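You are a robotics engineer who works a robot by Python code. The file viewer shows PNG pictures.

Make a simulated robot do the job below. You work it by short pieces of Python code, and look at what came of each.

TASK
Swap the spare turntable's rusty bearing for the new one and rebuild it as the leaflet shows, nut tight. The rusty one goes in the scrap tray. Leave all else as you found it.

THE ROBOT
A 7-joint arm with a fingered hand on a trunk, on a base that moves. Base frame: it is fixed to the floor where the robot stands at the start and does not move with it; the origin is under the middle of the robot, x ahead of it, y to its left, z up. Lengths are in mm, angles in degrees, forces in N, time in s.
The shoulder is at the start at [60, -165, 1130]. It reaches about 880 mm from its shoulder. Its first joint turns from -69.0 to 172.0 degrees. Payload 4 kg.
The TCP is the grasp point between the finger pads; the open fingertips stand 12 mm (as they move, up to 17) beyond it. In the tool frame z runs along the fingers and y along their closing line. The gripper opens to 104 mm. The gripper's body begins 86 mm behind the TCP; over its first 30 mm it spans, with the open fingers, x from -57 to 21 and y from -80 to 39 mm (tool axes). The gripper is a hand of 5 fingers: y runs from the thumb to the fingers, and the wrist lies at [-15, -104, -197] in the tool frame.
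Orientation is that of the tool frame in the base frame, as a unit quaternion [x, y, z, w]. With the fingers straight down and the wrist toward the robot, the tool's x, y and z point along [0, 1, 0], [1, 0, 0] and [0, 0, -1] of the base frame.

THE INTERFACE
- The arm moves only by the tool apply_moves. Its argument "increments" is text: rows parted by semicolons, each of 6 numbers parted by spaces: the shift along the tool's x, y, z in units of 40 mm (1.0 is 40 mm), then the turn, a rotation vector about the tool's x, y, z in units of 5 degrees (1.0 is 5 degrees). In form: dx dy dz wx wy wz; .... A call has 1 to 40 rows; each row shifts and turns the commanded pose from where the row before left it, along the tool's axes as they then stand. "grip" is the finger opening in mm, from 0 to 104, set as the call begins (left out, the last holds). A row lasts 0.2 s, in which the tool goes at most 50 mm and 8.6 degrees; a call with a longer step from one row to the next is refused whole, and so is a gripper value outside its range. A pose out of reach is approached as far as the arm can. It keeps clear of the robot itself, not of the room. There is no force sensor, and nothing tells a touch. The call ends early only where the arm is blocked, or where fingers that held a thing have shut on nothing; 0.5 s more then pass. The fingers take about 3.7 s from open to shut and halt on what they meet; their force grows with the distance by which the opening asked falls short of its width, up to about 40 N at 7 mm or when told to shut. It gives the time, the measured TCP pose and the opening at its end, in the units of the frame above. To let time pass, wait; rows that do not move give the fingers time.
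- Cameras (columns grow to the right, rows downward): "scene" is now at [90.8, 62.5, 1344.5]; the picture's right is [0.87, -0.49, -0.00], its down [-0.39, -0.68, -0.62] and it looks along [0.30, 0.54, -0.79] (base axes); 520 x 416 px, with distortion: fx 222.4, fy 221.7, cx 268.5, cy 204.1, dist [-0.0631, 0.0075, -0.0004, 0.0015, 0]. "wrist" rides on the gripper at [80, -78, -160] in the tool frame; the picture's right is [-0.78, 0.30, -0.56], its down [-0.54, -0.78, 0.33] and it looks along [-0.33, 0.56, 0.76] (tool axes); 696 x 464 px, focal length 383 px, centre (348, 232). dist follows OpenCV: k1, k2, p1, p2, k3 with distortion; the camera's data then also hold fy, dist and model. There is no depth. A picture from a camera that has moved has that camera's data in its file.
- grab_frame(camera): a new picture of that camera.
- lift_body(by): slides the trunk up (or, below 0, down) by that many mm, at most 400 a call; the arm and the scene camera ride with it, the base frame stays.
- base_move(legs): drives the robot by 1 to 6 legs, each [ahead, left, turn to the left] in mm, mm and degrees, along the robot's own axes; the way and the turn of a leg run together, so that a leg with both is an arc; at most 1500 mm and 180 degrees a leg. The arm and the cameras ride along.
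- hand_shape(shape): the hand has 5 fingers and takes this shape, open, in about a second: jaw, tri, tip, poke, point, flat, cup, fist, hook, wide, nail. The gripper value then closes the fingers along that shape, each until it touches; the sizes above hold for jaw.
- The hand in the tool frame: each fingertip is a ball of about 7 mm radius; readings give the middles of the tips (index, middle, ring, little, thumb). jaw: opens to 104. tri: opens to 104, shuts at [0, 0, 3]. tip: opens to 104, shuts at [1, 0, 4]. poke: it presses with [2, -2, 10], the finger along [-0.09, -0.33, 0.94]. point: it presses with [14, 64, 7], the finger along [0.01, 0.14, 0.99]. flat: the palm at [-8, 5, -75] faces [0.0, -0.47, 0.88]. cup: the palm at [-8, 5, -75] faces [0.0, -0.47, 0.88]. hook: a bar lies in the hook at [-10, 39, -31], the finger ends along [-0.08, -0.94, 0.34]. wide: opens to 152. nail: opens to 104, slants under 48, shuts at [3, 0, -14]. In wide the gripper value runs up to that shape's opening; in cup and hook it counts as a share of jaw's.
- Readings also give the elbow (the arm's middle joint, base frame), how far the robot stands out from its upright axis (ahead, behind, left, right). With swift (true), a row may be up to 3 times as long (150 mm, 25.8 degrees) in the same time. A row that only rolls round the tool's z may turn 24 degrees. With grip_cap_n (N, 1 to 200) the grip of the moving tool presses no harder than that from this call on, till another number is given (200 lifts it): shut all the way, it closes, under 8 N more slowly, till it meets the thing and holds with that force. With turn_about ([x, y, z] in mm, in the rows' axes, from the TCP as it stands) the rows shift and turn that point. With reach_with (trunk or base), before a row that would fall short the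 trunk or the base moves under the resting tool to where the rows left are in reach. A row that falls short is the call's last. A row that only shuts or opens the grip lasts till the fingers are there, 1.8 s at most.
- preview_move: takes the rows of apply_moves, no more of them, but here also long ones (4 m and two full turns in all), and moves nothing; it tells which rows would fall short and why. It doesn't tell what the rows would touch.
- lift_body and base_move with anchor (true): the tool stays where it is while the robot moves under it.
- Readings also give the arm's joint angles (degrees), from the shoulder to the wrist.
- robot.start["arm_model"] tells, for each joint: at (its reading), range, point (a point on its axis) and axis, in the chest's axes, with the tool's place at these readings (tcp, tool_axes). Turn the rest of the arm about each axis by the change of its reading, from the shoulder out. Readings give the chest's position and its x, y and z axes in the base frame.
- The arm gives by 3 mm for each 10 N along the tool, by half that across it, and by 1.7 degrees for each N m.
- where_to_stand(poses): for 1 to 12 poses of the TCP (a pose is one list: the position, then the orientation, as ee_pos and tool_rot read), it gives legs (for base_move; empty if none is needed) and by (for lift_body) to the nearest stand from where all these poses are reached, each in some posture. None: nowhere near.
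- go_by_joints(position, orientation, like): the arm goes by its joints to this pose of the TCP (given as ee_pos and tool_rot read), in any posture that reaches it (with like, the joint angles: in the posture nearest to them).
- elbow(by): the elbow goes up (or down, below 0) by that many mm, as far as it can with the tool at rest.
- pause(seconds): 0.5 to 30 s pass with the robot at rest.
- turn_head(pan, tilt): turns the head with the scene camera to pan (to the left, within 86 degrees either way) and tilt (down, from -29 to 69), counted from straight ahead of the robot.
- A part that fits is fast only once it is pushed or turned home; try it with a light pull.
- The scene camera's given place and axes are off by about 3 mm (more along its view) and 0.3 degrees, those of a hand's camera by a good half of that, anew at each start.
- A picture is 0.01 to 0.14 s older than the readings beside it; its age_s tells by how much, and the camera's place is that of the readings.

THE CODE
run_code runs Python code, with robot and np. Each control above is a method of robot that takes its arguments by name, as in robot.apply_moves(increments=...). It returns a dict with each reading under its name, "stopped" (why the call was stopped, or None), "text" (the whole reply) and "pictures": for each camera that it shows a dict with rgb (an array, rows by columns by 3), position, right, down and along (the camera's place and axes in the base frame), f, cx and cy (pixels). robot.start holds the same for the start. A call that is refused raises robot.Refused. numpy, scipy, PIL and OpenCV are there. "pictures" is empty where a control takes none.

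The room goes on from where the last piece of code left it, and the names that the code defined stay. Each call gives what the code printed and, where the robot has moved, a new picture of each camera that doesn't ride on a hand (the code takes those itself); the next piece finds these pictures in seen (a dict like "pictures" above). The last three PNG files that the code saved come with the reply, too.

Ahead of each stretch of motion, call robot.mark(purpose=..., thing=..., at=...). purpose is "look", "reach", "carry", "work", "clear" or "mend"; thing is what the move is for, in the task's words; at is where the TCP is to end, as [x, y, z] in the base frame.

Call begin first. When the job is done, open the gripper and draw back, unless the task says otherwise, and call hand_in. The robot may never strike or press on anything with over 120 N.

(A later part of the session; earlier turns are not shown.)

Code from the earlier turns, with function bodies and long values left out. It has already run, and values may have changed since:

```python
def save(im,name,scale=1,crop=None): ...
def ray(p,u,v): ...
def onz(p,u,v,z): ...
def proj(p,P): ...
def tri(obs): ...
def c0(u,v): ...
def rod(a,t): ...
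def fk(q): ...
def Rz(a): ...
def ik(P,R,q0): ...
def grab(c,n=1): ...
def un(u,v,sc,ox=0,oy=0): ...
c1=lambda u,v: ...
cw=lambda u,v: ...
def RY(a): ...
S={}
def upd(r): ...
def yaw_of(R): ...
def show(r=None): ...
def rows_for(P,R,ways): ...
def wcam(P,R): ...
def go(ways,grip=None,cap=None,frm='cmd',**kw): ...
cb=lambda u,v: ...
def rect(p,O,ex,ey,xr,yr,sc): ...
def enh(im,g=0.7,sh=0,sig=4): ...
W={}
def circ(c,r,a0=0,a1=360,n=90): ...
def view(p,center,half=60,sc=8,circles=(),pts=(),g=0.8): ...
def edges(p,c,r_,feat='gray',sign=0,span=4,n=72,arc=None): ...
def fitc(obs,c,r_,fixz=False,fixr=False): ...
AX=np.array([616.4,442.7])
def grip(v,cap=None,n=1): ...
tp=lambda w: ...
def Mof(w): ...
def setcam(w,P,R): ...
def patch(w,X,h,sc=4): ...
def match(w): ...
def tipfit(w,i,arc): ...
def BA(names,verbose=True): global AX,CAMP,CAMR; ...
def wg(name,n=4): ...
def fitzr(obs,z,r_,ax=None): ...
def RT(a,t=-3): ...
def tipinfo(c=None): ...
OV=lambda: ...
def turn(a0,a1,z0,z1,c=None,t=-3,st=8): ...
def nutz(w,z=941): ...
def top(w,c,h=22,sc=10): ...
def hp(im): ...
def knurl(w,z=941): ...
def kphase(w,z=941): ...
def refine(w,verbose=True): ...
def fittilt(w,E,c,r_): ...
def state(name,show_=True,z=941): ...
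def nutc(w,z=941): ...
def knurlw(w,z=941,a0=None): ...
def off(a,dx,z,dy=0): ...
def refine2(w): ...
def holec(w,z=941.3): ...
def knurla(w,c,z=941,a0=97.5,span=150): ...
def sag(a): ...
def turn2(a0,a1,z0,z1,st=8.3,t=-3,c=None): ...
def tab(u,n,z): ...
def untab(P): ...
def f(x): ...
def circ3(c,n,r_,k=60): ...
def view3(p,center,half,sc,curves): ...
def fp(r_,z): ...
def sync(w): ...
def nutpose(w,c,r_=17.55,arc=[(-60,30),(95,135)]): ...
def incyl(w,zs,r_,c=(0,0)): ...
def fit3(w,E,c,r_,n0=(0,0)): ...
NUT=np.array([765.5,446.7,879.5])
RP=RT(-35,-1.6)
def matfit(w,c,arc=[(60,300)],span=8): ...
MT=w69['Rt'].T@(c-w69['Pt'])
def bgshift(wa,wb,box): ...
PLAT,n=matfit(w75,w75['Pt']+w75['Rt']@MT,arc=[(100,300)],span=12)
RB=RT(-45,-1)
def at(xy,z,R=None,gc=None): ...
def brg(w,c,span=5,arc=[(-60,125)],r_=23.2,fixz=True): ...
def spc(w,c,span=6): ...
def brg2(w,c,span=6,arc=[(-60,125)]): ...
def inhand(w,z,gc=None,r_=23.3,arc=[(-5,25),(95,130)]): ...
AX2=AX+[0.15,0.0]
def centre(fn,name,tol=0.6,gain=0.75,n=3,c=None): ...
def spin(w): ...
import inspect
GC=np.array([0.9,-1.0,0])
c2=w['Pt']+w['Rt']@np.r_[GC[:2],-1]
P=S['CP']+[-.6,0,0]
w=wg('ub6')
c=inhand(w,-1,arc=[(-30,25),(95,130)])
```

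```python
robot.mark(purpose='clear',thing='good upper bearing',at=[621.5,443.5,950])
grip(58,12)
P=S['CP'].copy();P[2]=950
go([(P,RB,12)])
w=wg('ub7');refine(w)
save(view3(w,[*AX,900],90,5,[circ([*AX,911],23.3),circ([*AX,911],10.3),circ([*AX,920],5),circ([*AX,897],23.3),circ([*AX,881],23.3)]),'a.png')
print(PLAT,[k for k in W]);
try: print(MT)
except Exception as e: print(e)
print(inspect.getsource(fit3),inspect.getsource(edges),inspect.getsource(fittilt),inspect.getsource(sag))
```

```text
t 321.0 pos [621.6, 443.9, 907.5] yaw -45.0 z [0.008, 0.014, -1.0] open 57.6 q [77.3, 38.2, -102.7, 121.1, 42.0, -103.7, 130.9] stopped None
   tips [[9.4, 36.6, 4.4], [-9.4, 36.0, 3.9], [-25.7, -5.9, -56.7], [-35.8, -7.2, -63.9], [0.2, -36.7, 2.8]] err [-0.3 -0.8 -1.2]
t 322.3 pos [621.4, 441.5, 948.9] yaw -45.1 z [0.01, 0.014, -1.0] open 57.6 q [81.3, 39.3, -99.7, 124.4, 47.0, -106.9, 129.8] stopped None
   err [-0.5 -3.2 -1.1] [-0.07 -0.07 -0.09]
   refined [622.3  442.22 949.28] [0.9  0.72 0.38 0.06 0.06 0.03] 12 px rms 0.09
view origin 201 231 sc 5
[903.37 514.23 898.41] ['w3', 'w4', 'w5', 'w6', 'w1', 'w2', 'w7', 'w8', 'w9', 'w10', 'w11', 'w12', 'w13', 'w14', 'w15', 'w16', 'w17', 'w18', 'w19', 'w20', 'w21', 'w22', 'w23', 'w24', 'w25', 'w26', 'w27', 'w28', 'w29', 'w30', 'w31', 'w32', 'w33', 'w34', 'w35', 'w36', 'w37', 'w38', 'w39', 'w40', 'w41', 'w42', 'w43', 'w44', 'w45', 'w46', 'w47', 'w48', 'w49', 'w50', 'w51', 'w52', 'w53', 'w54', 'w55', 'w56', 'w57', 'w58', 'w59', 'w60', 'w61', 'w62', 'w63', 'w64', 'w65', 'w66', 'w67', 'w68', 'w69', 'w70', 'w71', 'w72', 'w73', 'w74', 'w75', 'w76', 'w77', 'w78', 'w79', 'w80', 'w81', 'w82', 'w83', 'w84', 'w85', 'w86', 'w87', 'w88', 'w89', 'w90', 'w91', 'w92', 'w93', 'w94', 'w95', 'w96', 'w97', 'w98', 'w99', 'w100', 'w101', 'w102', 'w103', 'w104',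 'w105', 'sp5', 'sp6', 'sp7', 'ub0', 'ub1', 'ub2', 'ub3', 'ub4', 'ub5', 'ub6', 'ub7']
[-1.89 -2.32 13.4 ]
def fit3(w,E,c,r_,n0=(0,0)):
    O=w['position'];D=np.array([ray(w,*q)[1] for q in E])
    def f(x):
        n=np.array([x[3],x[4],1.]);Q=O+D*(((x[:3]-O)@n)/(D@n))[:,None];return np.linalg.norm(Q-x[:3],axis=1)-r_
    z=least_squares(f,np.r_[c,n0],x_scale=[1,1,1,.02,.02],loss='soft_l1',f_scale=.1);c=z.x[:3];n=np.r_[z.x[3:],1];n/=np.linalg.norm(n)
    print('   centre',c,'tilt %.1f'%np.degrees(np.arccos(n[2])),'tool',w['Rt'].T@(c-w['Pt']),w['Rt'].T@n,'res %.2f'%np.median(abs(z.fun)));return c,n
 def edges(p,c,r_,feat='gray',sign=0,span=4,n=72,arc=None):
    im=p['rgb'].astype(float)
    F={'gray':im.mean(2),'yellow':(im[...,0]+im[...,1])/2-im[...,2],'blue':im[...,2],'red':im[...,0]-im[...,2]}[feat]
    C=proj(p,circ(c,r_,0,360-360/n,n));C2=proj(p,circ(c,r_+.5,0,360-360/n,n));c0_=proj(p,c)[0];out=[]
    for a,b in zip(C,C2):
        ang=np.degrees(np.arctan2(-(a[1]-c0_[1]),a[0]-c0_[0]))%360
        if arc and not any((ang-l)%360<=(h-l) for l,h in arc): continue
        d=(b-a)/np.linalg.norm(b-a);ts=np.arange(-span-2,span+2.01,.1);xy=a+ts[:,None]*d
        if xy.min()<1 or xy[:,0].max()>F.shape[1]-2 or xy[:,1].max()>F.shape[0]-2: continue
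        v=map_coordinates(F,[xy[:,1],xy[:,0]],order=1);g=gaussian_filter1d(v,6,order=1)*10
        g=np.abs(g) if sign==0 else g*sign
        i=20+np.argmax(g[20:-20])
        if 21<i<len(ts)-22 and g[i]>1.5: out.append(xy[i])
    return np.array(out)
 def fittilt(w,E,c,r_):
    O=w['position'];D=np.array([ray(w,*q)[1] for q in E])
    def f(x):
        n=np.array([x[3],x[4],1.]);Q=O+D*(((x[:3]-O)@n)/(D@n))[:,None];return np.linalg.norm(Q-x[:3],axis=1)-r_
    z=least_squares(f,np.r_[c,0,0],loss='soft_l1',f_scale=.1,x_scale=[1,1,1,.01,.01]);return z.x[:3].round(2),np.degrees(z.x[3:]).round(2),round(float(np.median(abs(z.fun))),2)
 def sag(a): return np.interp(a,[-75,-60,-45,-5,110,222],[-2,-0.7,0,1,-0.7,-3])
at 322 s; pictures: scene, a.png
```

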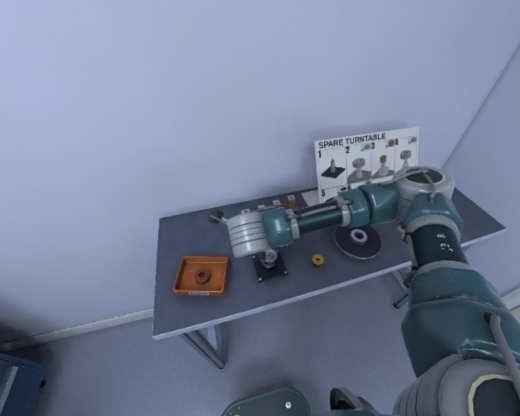

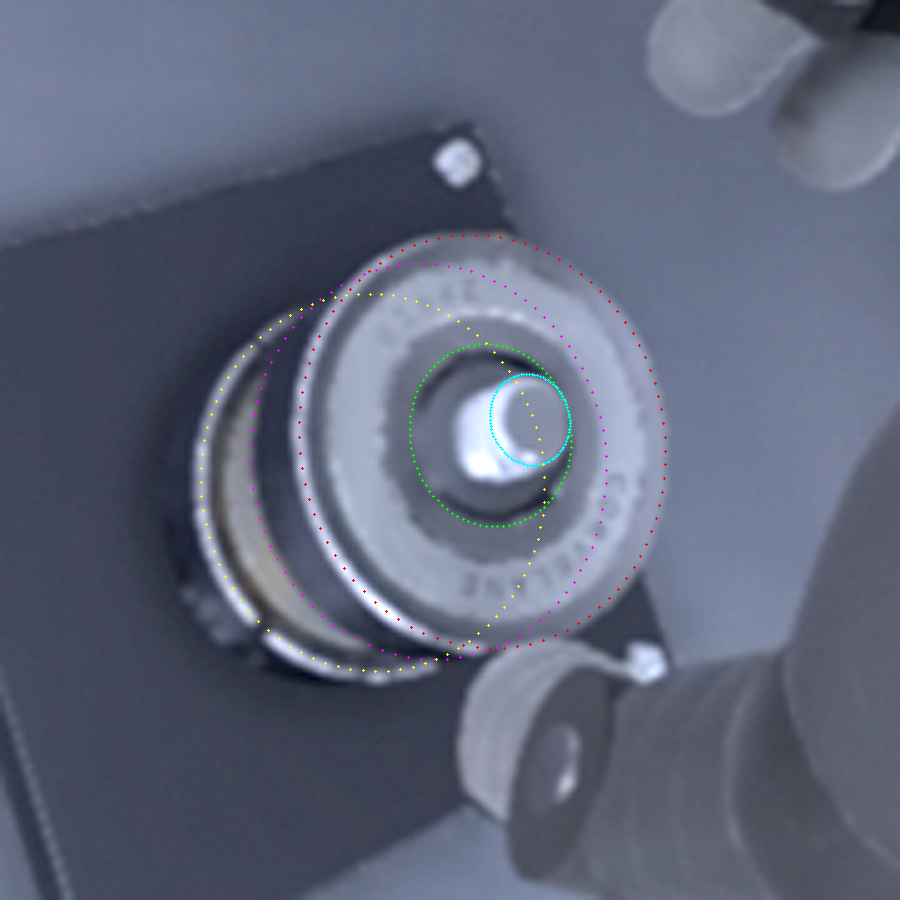

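```python
robot.mark(purpose='reach',thing='platter',at=[903.5,514.5,911])
GP=(-0.3,-0.8)
go([(at([660,452],955,RB,GP),RB,20),(at([870,506],955,RP,GP),RP,35),(at(PLAT,945,RP,GP),RP,18),(at(PLAT,933,RP,GP),RP,6)])
w=wg('pl0');refine(w);c,n=matfit(w,PLAT);print(len(w['m']))
save(view3(w,c,170,3,[circ(c,72.84),circ(c+[0,0,13.2],25.5),circ(PLAT,72.84)]),'a.png');save(enh(w['rgb'],.8),'b.png',1.5)
```

```text
t 325.3 pos [904.5, 513.9, 932.9] yaw -35.1 z [0.014, 0.03, -0.999] open 57.6 q [82.4, 87.7, -103.7, 119.2, 37.6, -62.7, 85.1] stopped None
   err [ 1.1 -1.2 -0.1] [ 0.22 -0.22 -0.11]
   centre [902.84 514.58 896.53] tilt 0.3 tool [ 1.87 -1.14 36.35] [-0.01  0.03 -1.  ] res 0.06
0
view origin 132 147 sc 3
at 325 s; pictures: scene, a.png, b.png
```

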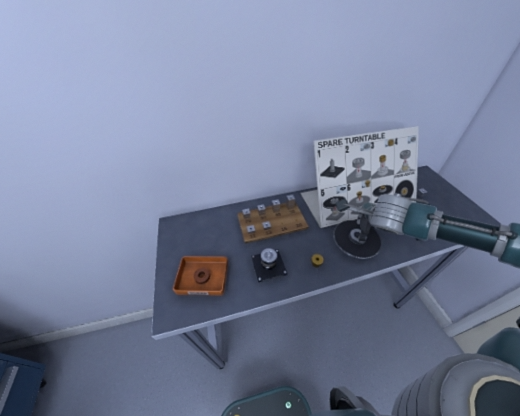

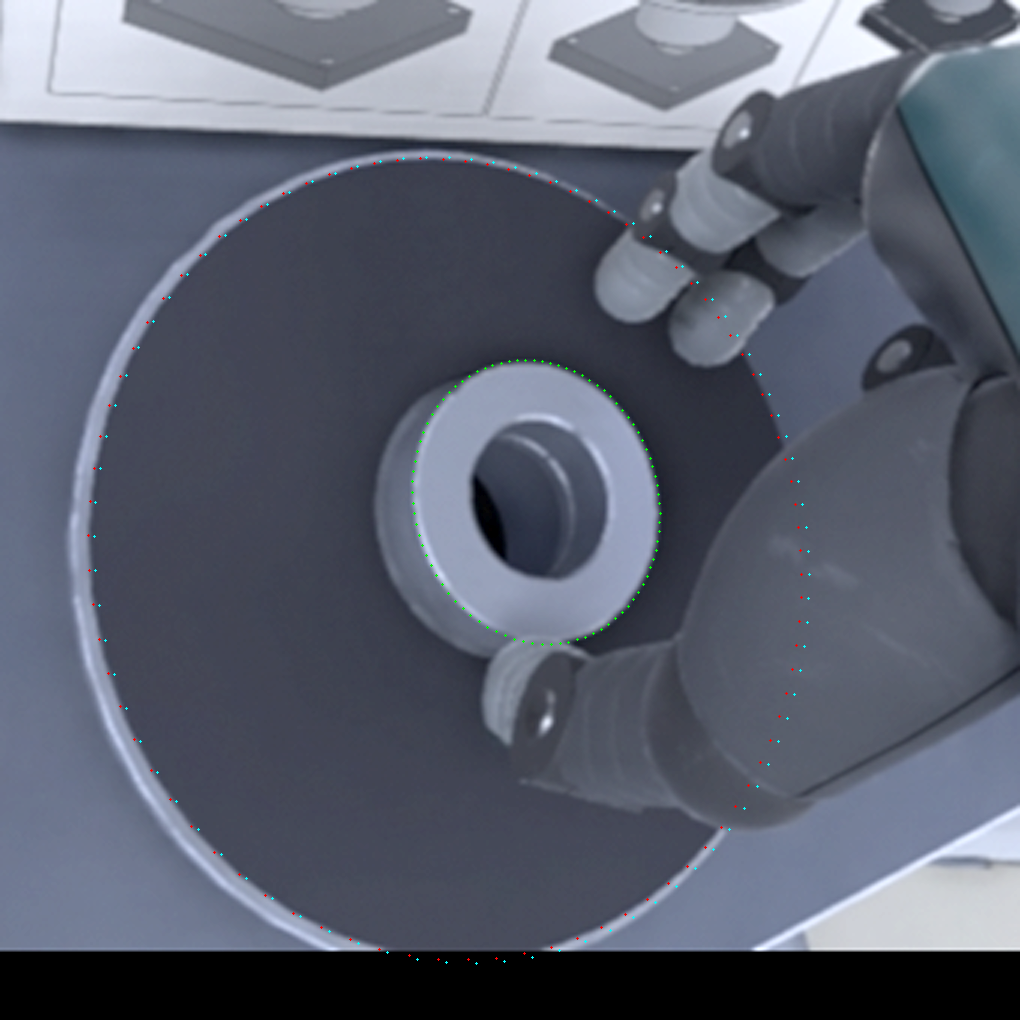

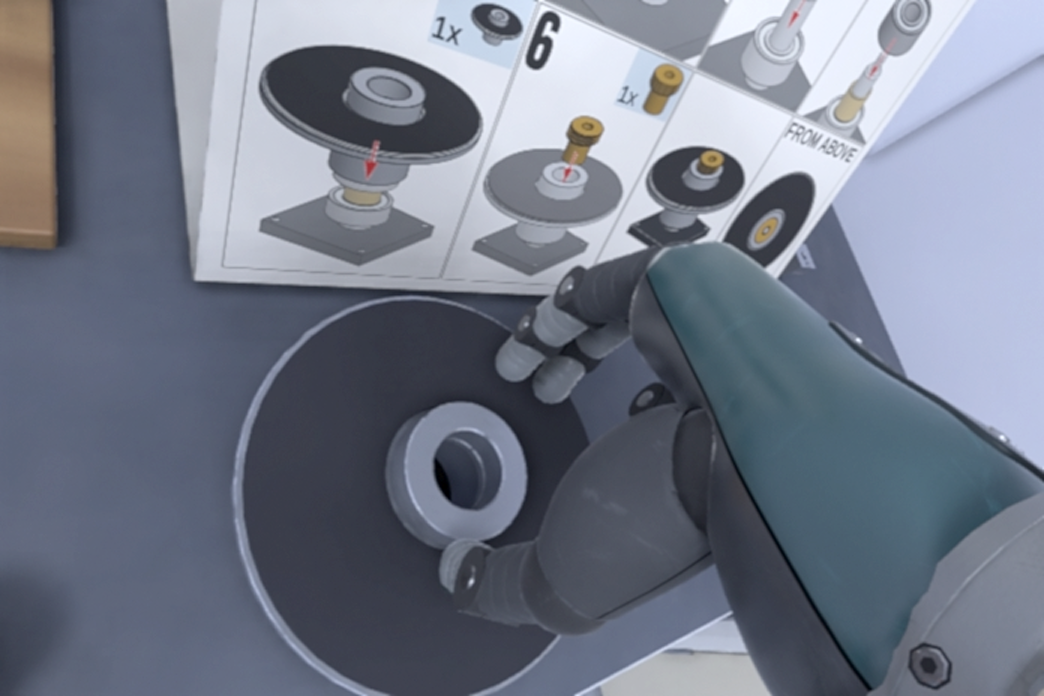

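```python
tgt=c-w['Rt']@np.array([-0.5,-1.2,14.2]);d=tgt-w['Pt'];print(d)
P=S['CP']+d
go([(P+[0,0,12],RP,5),(P,RP,3)])
w=wg('pl1');refine(w);c,n=matfit(w,c);print(w['tips'])
save(view3(w,c,170,3,[circ(c,72.84),circ(c+[0,0,13.2],25.5)]),'a.png')
```

```text
[ -1.9    1.55 -22.14]
t 327.0 pos [901.7, 516.3, 910.7] yaw -35.1 z [0.014, 0.03, -0.999] open 57.6 q [79.8, 85.8, -105.0, 117.4, 34.5, -60.7, 88.5] stopped None
   err [ 0.2 -0.3 -0.2] [ 0.22 -0.22 -0.11]
   centre [902.57 515.11 896.55] tilt 0.4 tool [-1.2  -1.28 14.12] [-0.01  0.03 -1.  ] res 0.07
[[  9.4  36.6   4.4]
 [ -9.4  36.    3.9]
 [-24.5  -7.3 -55.3]
 [-36.7  -7.7 -62.9]
 [  0.2 -36.7   2.8]]
view origin 156 143 sc 3
at 327 s; pictures: scene, a.png
```

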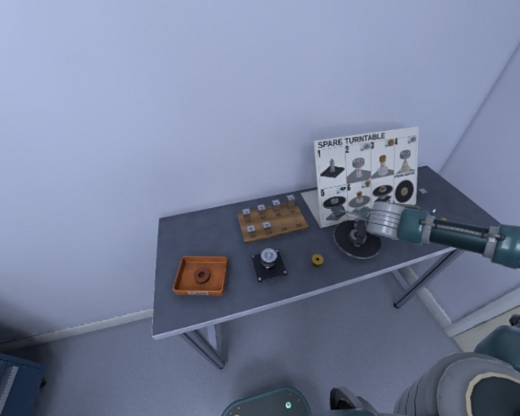

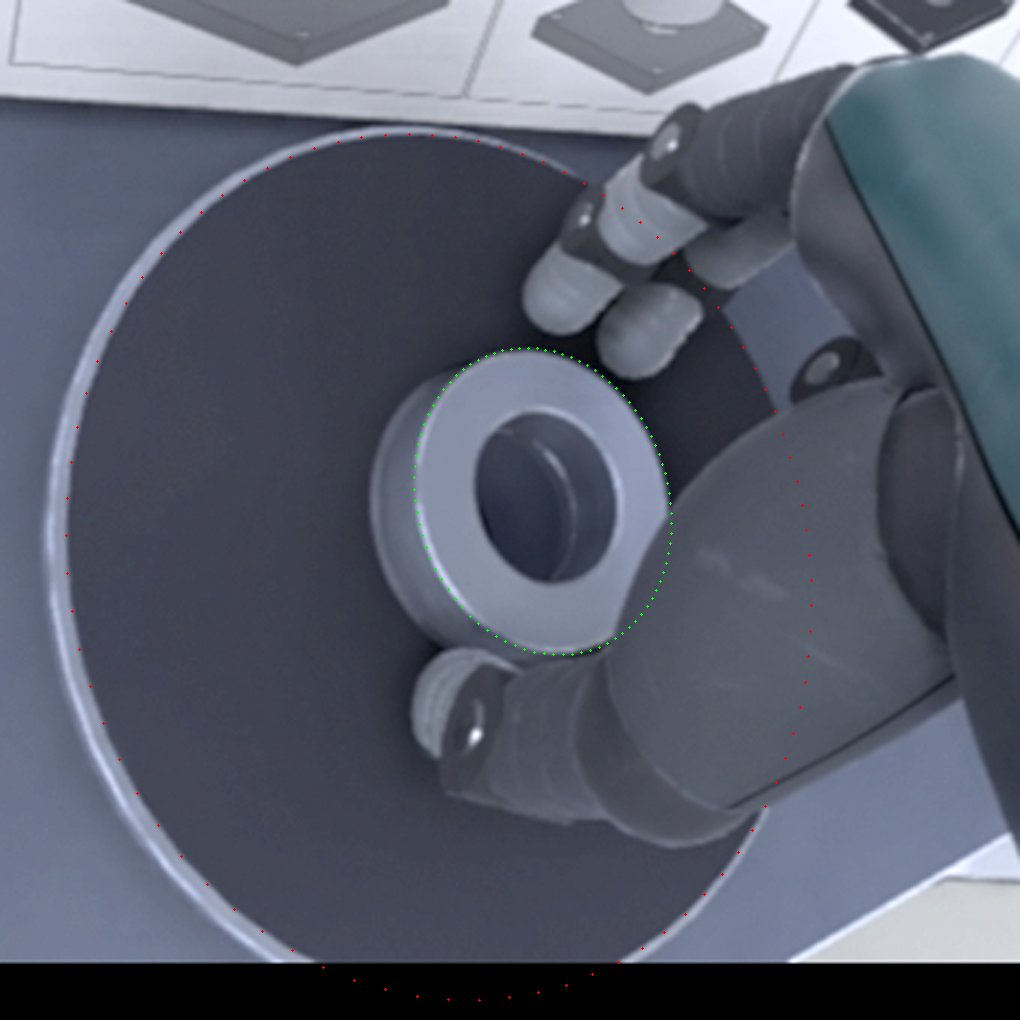

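```python
grip(0,13)
w=wg('pl2');refine(w);c,n=matfit(w,c)
robot.mark(purpose='carry',thing='platter',at=[619.8,444.5,931.5])
P=S['CP'].copy()
go([(P+[0,0,18],RP,4)])
w=wg('pl3');refine(w);c,n=matfit(w,c+[0,0,17.5]);print(w['tips'])
save(view3(w,c,170,3,[circ3(c,n,72.84),circ3(c+n*13.2,n,25.5)]),'a.png')
```

```text
t 328.5 pos [901.9, 515.8, 910.4] yaw -35.0 z [0.012, 0.024, -1.0] open 42.8 q [79.8, 85.8, -105.0, 117.4, 34.7, -60.7, 88.3] stopped None
   tips [[9.1, 26.4, 4.0], [-8.4, 27.8, 3.1], [-24.9, -7.8, -61.2], [-36.4, -8.1, -67.0], [-0.2, -31.6, 3.1]] err [ 0.4 -0.8 -0.5]
   centre [902.58 515.23 896.89] tilt 0.6 tool [-0.8  -0.66 13.5 ] [-0.01  0.02 -1.  ] res 0.08
t 329.9 pos [901.0, 515.3, 929.5] yaw -35.1 z [0.013, 0.028, -1.0] open 42.0 q [81.1, 87.0, -103.1, 118.8, 36.9, -62.6, 86.0] stopped None
   err [-0.5 -1.3  0.6] [ 0.11 -0.2  -0.11]
   centre [901.83 515.02 915.09] tilt 1.3 tool [-0.84 -0.42 14.4 ] [-0.01  0.01 -1.  ] res 0.05
[[  9.1  26.4   4. ]
 [ -9.2  27.6   4.2]
 [-25.6  -4.1 -66.3]
 [-36.7  -5.2 -70.6]
 [ -0.2 -31.6   3.1]]
view origin 156 141 sc 3
at 330 s; pictures: scene, a.png
```

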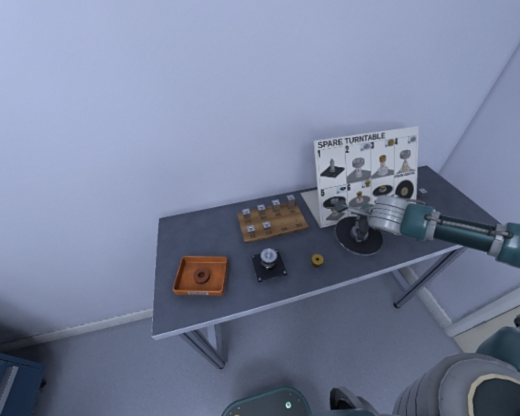

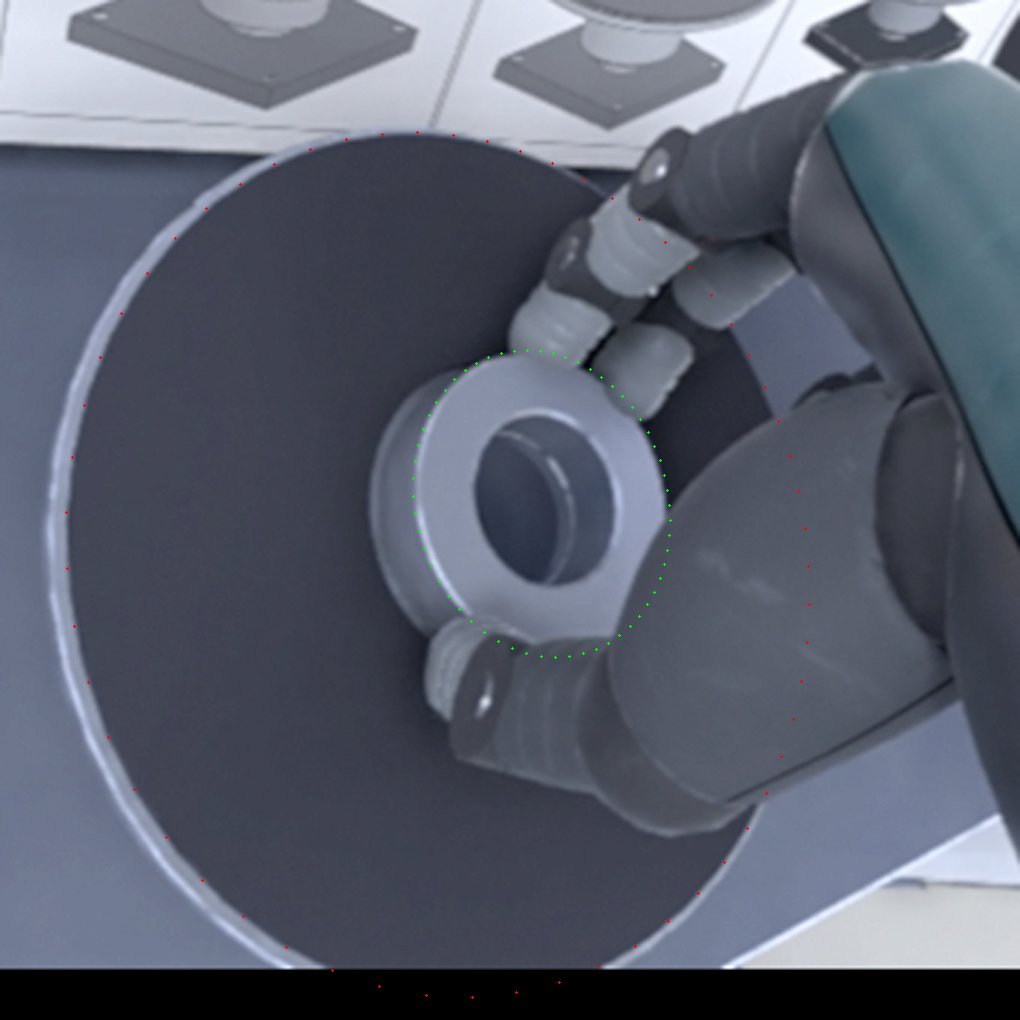

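```python
MT=np.array([-0.84,-0.42,14.4]);RP2=RT(-35,-1.0)
def atp(xy,z,R): 
    p=np.r_[xy[:2],z]-R@MT;p[2]=z;return p
P=S['CP'].copy()
go([(P+[-8,-8,35],RP,10),(atp([840,488],1000,RP),RP,16),(atp([660,452],1003,RP2),RP2,22),(atp(AX2+[5,1],1000,RP2),RP2,10),(atp(AX2,990,RP2),RP2,4)])
w=wg('pl4');refine(w);c,n=matfit(w,w['Pt']+w['Rt']@MT);print(w['tips'],n,c[:2]-AX2)
save(view3(w,c,170,3,[circ3(c,n,72.84),circ3(c+n*13.2,n,25.5)]),'a.png');save(enh(w['rgb'],.8),'b.png',1.5)
```

```text
t 335.2 pos [616.2, 441.6, 989.5] yaw -35.1 z [0.011, 0.014, -1.0] open 42.1 q [88.8, 41.7, -99.0, 128.8, 51.0, -104.0, 120.7] stopped None
   err [-3.1 -1.5 -0.5] [-0.12 -0.26 -0.11]
   refined [617.44 441.08 989.66] [ 1.24 -0.52  0.16 -0.06 -0.07 -0.02] 9 px rms 0.08
   centre [618.12 440.32 975.66] tilt 0.8 tool [-0.82 -0.7  13.99] [-0.01  0.03 -1.  ] res 0.07
[[  9.1  26.4   4. ]
 [ -7.7  27.    4.3]
 [-25.6  -4.1 -66.3]
 [-36.7  -5.2 -70.6]
 [ -1.  -31.6   2.3]] [0.01 0.01 1.  ] [-1.94 -2.37]
view origin 156 141 sc 3
at 335 s; pictures: scene, a.png, b.png
```

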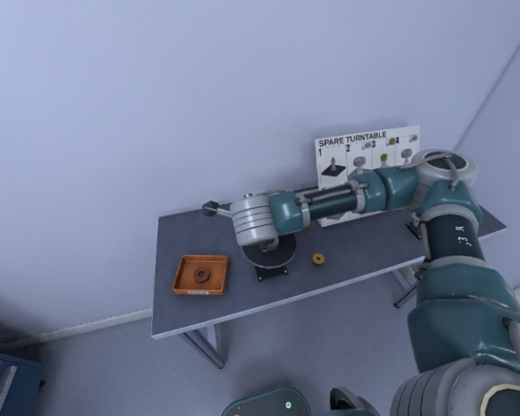

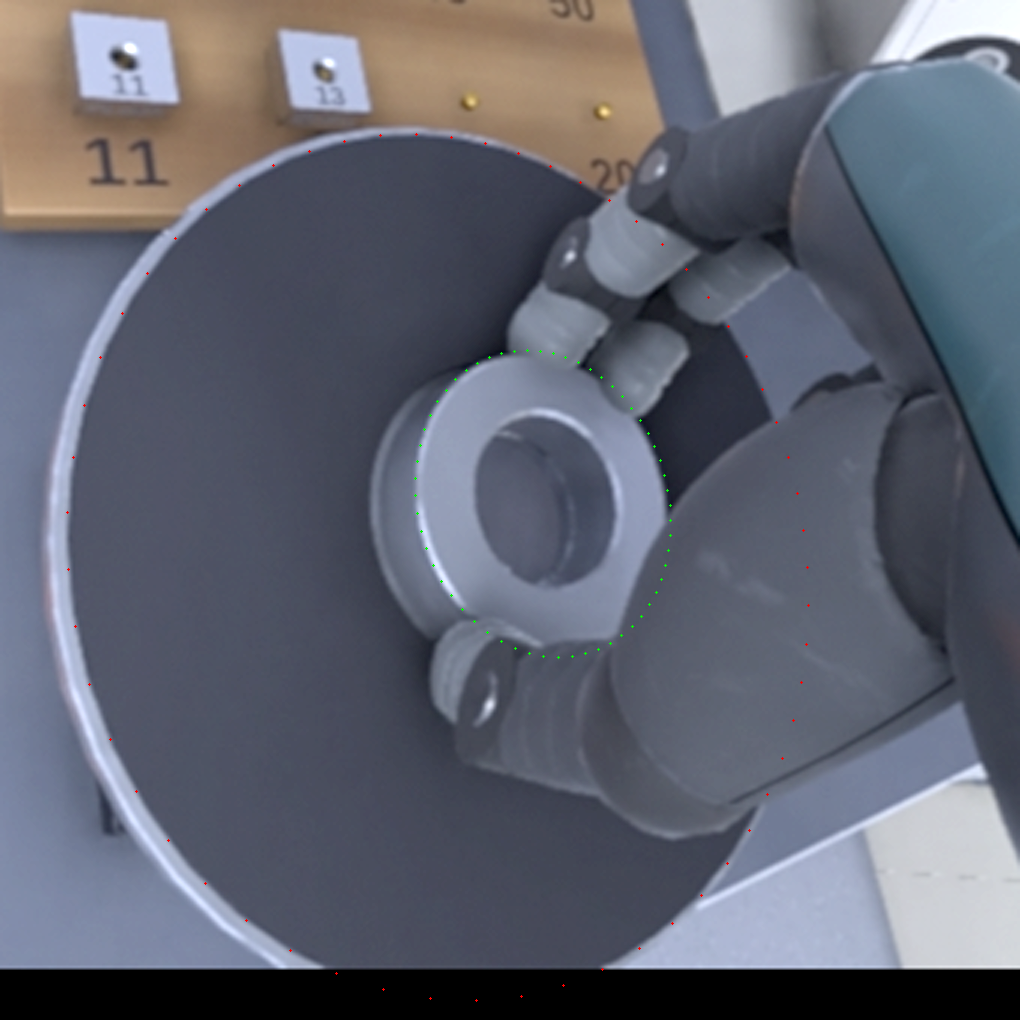

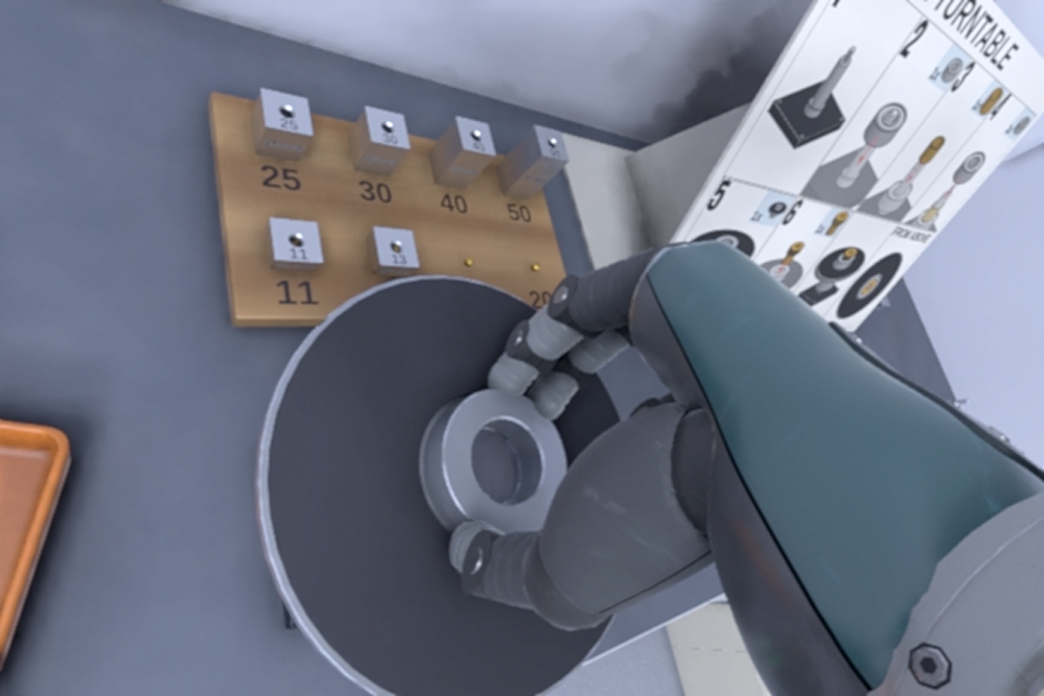

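```python
np.set_printoptions(precision=3,suppress=True)
print(n)
P=S['CP']+[1.8,2.0,-13]
go([(P+[0,0,5],RP,3),(P,RP,2)])
w=wg('pl5',6);refine(w);c,n=matfit(w,w['Pt']+w['Rt']@MT);print(n,'mat off',c[:2]-AX2,'mouth',(c-48.5*n)-np.r_[AX2,0])
```

```text
[0.011 0.008 1.   ]
t 336.7 pos [620.6, 444.6, 975.6] yaw -35.2 z [0.011, 0.028, -1.0] open 42.1 q [87.1, 42.1, -100.4, 128.7, 47.7, -103.0, 121.3] stopped None
   err [-0.5 -0.5 -1.4] [ 0.13 -0.08 -0.22]
   refined [620.595 443.249 975.381] [-0.005 -1.351 -0.219 -0.137 -0.009  0.042] 9 px rms 0.12
   centre [621.115 442.766 960.985] tilt 1.0 tool [-0.635 -0.678 14.383] [-0.019  0.027 -0.999] res 0.07
[ 0.016 -0.008  1.   ] mat off [1.048 0.073] mouth [  0.273   0.453 912.493]
at 337 s; pictures: scene
```

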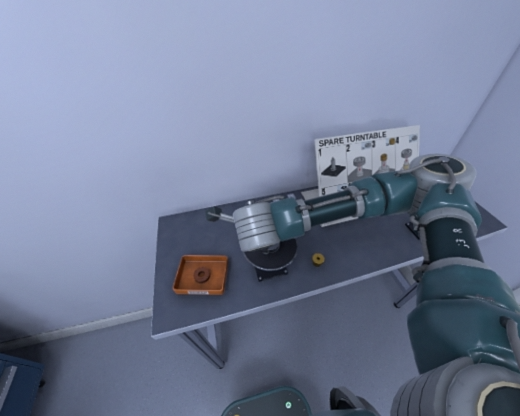

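```python
P=S['CP']+[-.5,0,0]
go([(P+[0,0,-1],RP,1),(P+[0,0,-8],RP,1.2)])
w=wg('pl6',6);refine(w);c,n=matfit(w,w['Pt']+w['Rt']@MT);print(n,'mat off',c[:2]-AX2,'mouth',(c-48.5*n)-np.r_[AX2,0],w['tips'])
save(view3(w,c,170,3,[circ3(c,n,72.84),circ3(c+n*13.2,n,25.5)]),'a.png')
```

```text
t 338.6 pos [619.0, 443.3, 968.3] yaw -35.2 z [0.011, 0.026, -1.0] open 42.1 q [86.1, 41.9, -100.9, 128.2, 46.7, -102.5, 121.5] stopped None
   err [-1.6 -1.8 -0.7] [ 0.02 -0.06 -0.22]
   refined [619.573 443.423 967.933] [ 0.573  0.123 -0.367 -0.069  0.004  0.071] 9 px rms 0.09
   centre [620.122 442.76  953.517] tilt 0.1 tool [-0.729 -0.824 14.4  ] [-0.001  0.026 -1.   ] res 0.05
[-0.001 -0.002  1.   ] mat off [0.055 0.066] mouth [  0.094   0.143 905.017] [[  9.1  26.4   4. ]
 [ -9.2  27.1   3.7]
 [-25.6  -4.1 -66.3]
 [-36.7  -5.2 -70.6]
 [ -0.2 -30.9   3.1]]
view origin 155 142 sc 3
at 339 s; pictures: scene, a.png
```

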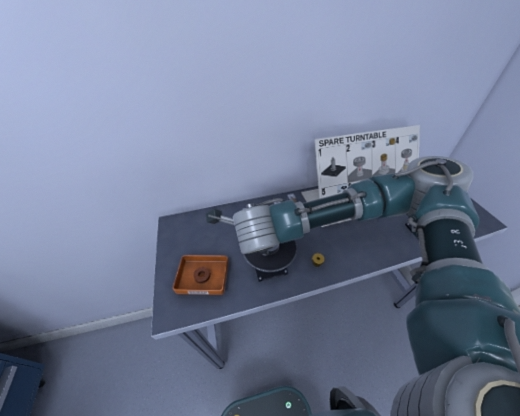

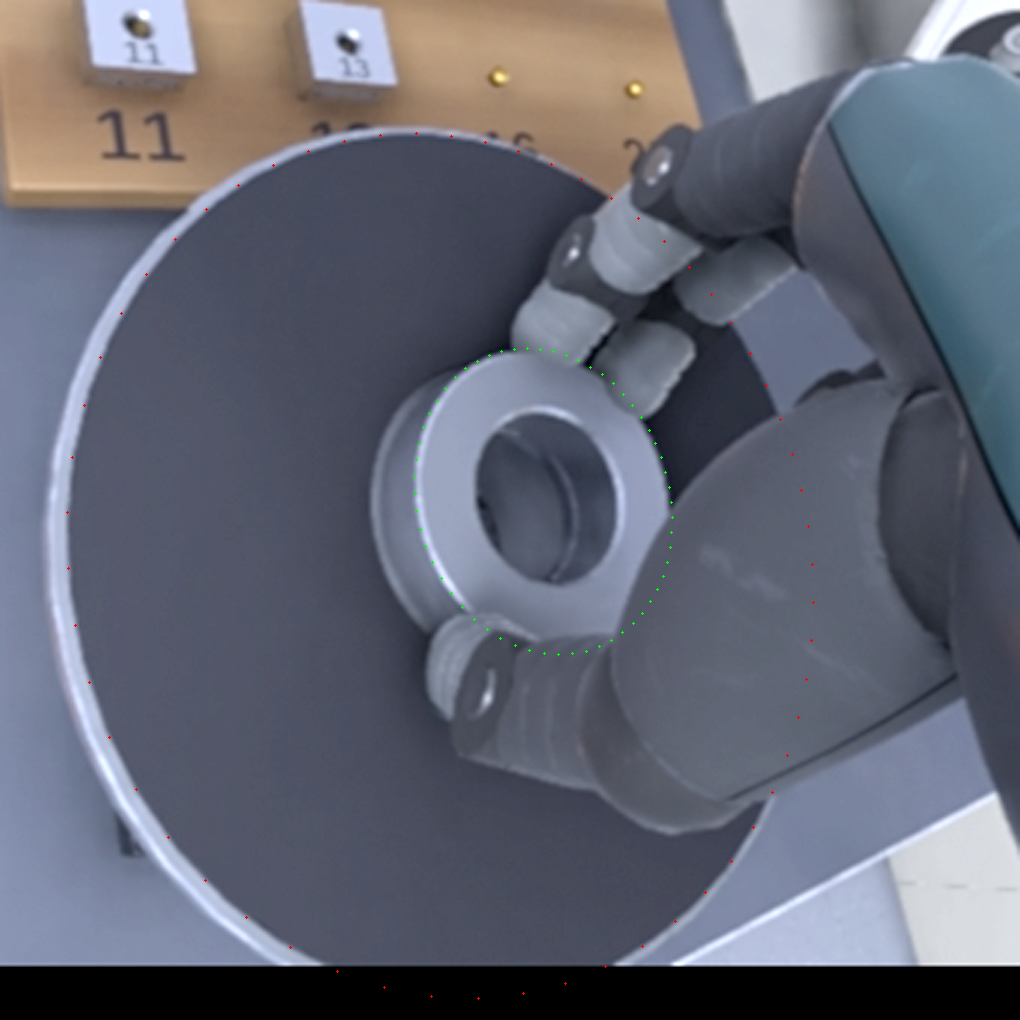

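```python
P=S['CP'].copy()
go([(P+[0,0,-21],RP,3),(P+[0,0,-29],RP,1.3),(P+[0,0,-37.5],RP,2)])
w=wg('pl7',6);refine(w);c,n=matfit(w,w['Pt']+w['Rt']@MT);print(n,'mat off',c[:2]-AX2,'mouth',(c-48.5*n)-np.r_[AX2,0],w['tips'])
save(view3(w,c,170,3,[circ3(c,n,72.84),circ3(c+n*13.2,n,25.5)]),'a.png')
```

```text
t 342.7 pos [618.9, 444.0, 932.2] yaw -35.0 z [0.009, 0.027, -1.0] open 40.7 q [83.2, 41.3, -104.6, 126.3, 41.9, -99.7, 123.5] stopped None
   err [-1.7 -1.1  0.7] [0.04 0.05 0.01]
   refined [620.013 443.424 932.441] [ 1.113 -0.576  0.241  0.032  0.004 -0.117] 10 px rms 0.10
   centre [620.433 442.422 918.025] tilt 0.5 tool [-0.763 -1.206 14.386] [-0.005  0.033 -0.999] res 0.07
[0.008 0.002 1.   ] mat off [ 0.366 -0.272] mouth [ -0.018  -0.362 869.526] [[  8.7  25.1   4. ]
 [ -8.1  27.2   3.2]
 [-25.6  -4.1 -66.3]
 [-36.7  -5.2 -70.6]
 [ -0.2 -30.9   3.1]]
view origin 155 142 sc 3
at 343 s; pictures: scene, a.png
```

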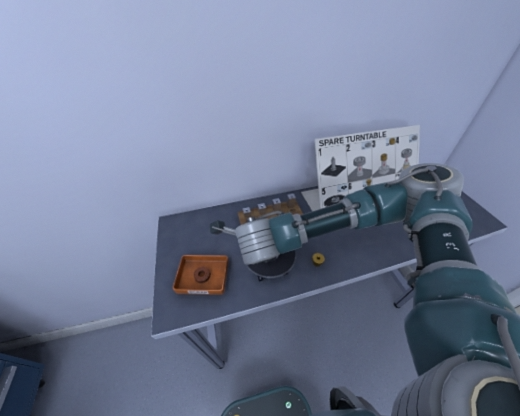

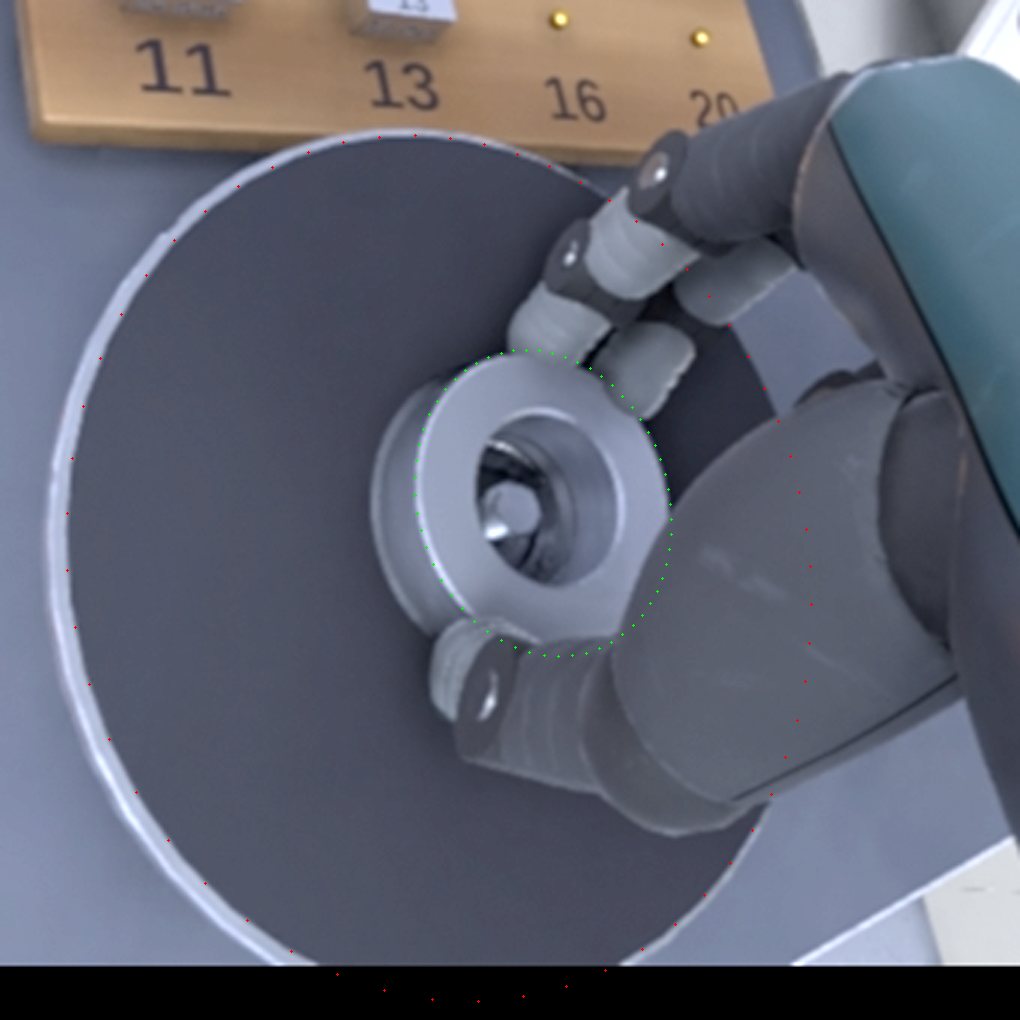

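```python
go([(S['CP']+[0,0,-1.6],RP,1)])
robot.mark(purpose='clear',thing='platter',at=[620,443.5,960])
grip(57,12)
P=S['CP'].copy();P[2]=960
go([(P,RP,10)])
w=wg('pl8',6);refine(w);c,n=matfit(w,np.r_[AX,917.3]);print(n,'mat off',c[:2]-AX2)
save(view3(w,c,170,3,[circ([*AX,917.3],72.84),circ([*AX,930.5],25.5)]),'a.png')
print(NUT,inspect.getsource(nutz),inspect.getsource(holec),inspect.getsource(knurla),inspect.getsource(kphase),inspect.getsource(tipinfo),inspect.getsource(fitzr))
```

```text
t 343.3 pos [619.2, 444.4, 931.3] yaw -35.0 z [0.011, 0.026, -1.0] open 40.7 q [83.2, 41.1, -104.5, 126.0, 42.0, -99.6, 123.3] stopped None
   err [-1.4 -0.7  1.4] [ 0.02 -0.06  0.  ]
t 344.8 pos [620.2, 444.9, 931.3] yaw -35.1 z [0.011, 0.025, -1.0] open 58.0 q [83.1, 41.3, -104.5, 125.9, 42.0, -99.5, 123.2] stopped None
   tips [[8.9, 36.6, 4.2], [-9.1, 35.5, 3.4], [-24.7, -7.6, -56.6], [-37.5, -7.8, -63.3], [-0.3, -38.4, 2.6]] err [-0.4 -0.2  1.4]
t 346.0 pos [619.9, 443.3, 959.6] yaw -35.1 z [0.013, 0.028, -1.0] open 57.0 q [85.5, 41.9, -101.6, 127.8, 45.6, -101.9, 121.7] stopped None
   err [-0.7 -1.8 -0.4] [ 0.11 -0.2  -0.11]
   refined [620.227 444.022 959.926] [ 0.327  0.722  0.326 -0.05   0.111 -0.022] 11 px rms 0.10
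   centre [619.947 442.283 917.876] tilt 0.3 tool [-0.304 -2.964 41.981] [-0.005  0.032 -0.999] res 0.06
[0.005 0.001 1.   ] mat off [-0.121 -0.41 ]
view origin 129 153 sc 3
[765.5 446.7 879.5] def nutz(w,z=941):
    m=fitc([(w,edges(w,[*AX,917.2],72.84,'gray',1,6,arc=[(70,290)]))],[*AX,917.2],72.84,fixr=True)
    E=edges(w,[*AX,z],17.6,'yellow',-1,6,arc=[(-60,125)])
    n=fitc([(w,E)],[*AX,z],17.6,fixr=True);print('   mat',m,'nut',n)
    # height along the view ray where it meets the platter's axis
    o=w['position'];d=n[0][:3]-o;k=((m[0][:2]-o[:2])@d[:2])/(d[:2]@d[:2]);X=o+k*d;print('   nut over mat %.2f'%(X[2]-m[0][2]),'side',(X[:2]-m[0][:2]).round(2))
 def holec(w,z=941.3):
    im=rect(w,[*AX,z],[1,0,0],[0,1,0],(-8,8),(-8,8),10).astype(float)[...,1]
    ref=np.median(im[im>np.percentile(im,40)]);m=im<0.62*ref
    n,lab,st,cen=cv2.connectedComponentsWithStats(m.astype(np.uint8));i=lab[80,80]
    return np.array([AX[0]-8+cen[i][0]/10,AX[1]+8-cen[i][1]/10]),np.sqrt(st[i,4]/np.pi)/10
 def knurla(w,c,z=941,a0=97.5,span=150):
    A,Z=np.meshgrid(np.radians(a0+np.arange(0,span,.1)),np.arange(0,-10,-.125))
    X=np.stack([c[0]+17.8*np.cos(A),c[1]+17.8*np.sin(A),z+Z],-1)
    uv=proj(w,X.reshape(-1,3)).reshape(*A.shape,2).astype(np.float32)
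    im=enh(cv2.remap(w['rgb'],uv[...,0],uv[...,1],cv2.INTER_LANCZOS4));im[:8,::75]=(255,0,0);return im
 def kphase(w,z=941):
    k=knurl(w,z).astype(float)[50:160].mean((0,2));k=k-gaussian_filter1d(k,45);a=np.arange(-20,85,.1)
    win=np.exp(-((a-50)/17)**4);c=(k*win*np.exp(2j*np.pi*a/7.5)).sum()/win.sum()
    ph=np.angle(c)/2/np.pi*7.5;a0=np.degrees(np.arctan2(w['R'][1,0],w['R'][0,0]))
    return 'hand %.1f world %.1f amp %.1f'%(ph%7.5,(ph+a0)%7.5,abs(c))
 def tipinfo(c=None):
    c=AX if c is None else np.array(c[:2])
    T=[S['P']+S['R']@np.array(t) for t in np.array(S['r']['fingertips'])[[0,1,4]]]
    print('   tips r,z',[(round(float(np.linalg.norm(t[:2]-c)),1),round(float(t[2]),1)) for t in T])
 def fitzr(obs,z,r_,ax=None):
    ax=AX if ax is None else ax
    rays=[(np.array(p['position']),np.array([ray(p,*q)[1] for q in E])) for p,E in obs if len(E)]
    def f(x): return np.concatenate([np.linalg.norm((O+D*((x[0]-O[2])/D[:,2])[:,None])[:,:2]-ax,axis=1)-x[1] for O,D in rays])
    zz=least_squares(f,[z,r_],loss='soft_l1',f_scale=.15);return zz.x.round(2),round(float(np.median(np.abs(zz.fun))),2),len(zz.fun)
at 346 s; pictures: scene, a.png
```

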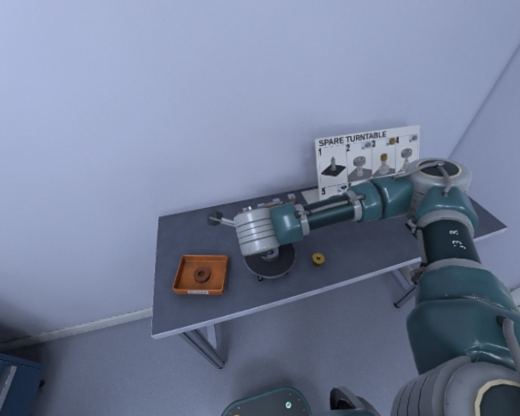

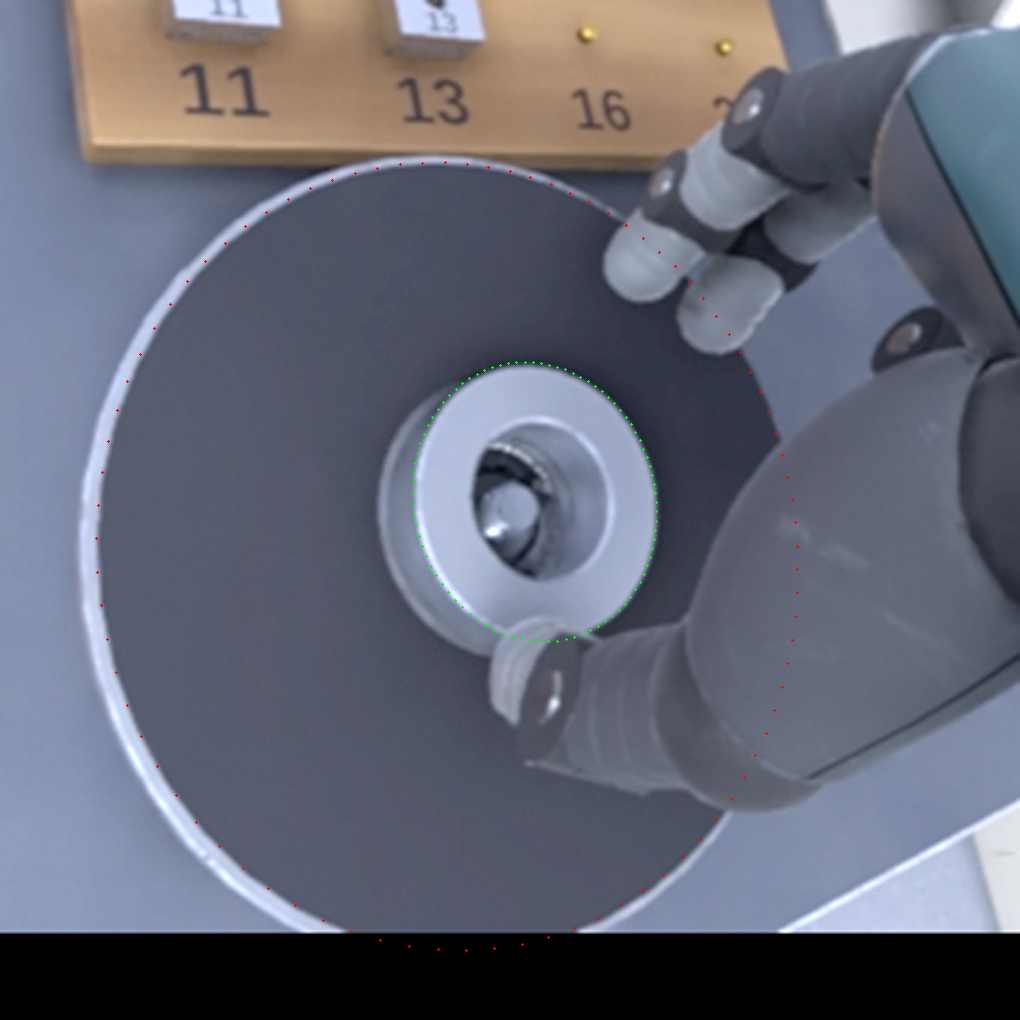

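```python
import io,contextlib
for k,w_ in W.items():
    if not k.startswith('w') or 'Pt' not in w_ or len(w_.get('m',[]))<6: continue
    if np.linalg.norm(w_['Pt'][:2]-AX)>15: continue
    try:
        with contextlib.redirect_stdout(io.StringIO()) as s: c_,n_=matfit(w_,np.r_[AX,917.3])
        res=float(s.getvalue().split('res')[-1])
        if res<.1: print(k,w_['Pt'].round(1),'yaw %.0f'%np.degrees(np.arctan2(w_['Rt'][1,1],w_['Rt'][0,1])-np.pi/2),c_.round(2),n_[:2],res)
    except Exception as e: pass
```

```text
w3 [ 616.4  441.7 1080.7] yaw -35 [619.93 442.6  917.37] [0.003 0.001] 0.03
w4 [616.7 442.9 984.5] yaw -65 [619.89 442.65 917.41] [0. 0.] 0.04
w5 [616.1 441.8 948. ] yaw -65 [619.85 442.68 917.65] [-0.002  0.003] 0.04
w6 [617.2 441.1 950.3] yaw -65 [619.86 442.71 917.4 ] [-0.003  0.003] 0.05
w7 [619.3 441.  941.7] yaw -65 [619.95 442.65 916.99] [-0.001 -0.001] 0.04
w8 [619.2 441.4 942.7] yaw -65 [618.88 442.1  917.78] [-0.029 -0.009] 0.06
w15 [619.4 442.7 940.9] yaw -60 [619.84 443.27 917.38] [-0.004  0.001] 0.05
w16 [621.5 442.7 940.9] yaw -60 [619.49 442.82 917.13] [-0.017 -0.008] 0.04
w17 [621.  443.5 941.9] yaw -35 [618.69 441.99 918.05] [-0.018 -0.01 ] 0.04
w18 [621.4 443.2 941.8] yaw -25 [618.64 441.74 917.98] [-0.016 -0.012] 0.04
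w19 [619.9 442.8 941.6] yaw -25 [618.88 441.55 917.94] [-0.016 -0.005] 0.04
w20 [621.2 442.8 941.9] yaw -1 [619.02 441.64 918.24] [-0.018 -0.013] 0.05
w21 [618.8 443.7 941.7] yaw -39 [619.19 441.35 917.99] [ 0.001 -0.02 ] 0.04
w22 [619.8 442.7 942.6] yaw -57 [619.41 442.43 917.35] [-0.001 -0.002] 0.06
w23 [619.4 442.5 942.4] yaw -57 [619.81 442.75 917.4 ] [-0.001  0.001] 0.05
w24 [620.9 442.2 943. ] yaw -34 [620.5  442.94 917.77] [0.015 0.009] 0.05
w25 [625.8 438.6 943. ] yaw -45 [619.93 442.77 917.61] [ 0.003 -0.001] 0.05
w26 [626.1 438.5 943.2] yaw -45 [619.91 442.81 917.67] [0. 0.] 0.05
w28 [620.4 443.1 942.2] yaw -45 [619.72 442.7  917.7 ] [ 0.003 -0.001] 0.05
w29 [619.8 442.7 943.2] yaw -45 [619.86 442.73 917.62] [ 0.001 -0.001] 0.04
w31 [621.1 442.2 942.8] yaw -17 [620.09 442.95 918.05] [0.007 0.01 ] 0.04
w32 [624.1 453.4 945.1] yaw -61 [620.36 443.16 916.64] [-0.001 -0.004] 0.03
w33 [618.6 440.9 958.2] yaw -60 [620.2  443.04 916.95] [-0.002  0.001] 0.05
w34 [620.3 442.8 942.2] yaw -47 [619.97 442.75 917.54] [-0.    -0.001] 0.04
w35 [620.6 442.  942.5] yaw -31 [620.25 442.75 917.56] [0.003 0.001] 0.05
w40 [619.8 443.4 942. ] yaw -55 [619.35 442.1  917.21] [-0.003 -0.   ] 0.04
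w43 [620.  443.1 943.3] yaw -55 [620.11 442.96 917.48] [-0.001 -0.002] 0.05
w47 [620.  444.1 943.6] yaw -56 [619.62 443.16 917.53] [ 0.001 -0.001] 0.05
w52 [619.7 443.1 945. ] yaw -56 [619.65 443.23 917.44] [-0.001 -0.001] 0.05
w59 [620.6 442.1 943.1] yaw -30 [620.3  442.29 917.57] [ 0.002 -0.001] 0.06
w60 [619.9 442.3 946.3] yaw -30 [620.3  442.35 917.75] [ 0.005 -0.   ] 0.05
w61 [619.8 442.3 959.4] yaw -16 [620.31 442.2  918.05] [0.004 0.002] 0.05
w62 [619.8 442.3 959.4] yaw -16 [620.29 442.19 918.07] [0.004 0.002] 0.06
w63 [619.5 442.4 959.6] yaw -16 [620.29 442.13 917.98] [0.005 0.002] 0.05
w67 [619.7 440.3 966.2] yaw -21 [620.32 442.3  917.62] [0.004 0.001] 0.06
w68 [619.3 443.1 931.1] yaw -20 [620.23 442.1  917.8 ] [ 0.002 -0.005] 0.05
w69 [618.7 444.3 931.8] yaw -21 [619.82 441.81 918.34] [-0.01  -0.013] 0.06
w71 [620.  444.6 977.5] yaw -20 [ 586.43  412.65 1149.22] [ 0.192 -0.963] 0.0
at 346 s; pictures: none, as the robot has not moved
```

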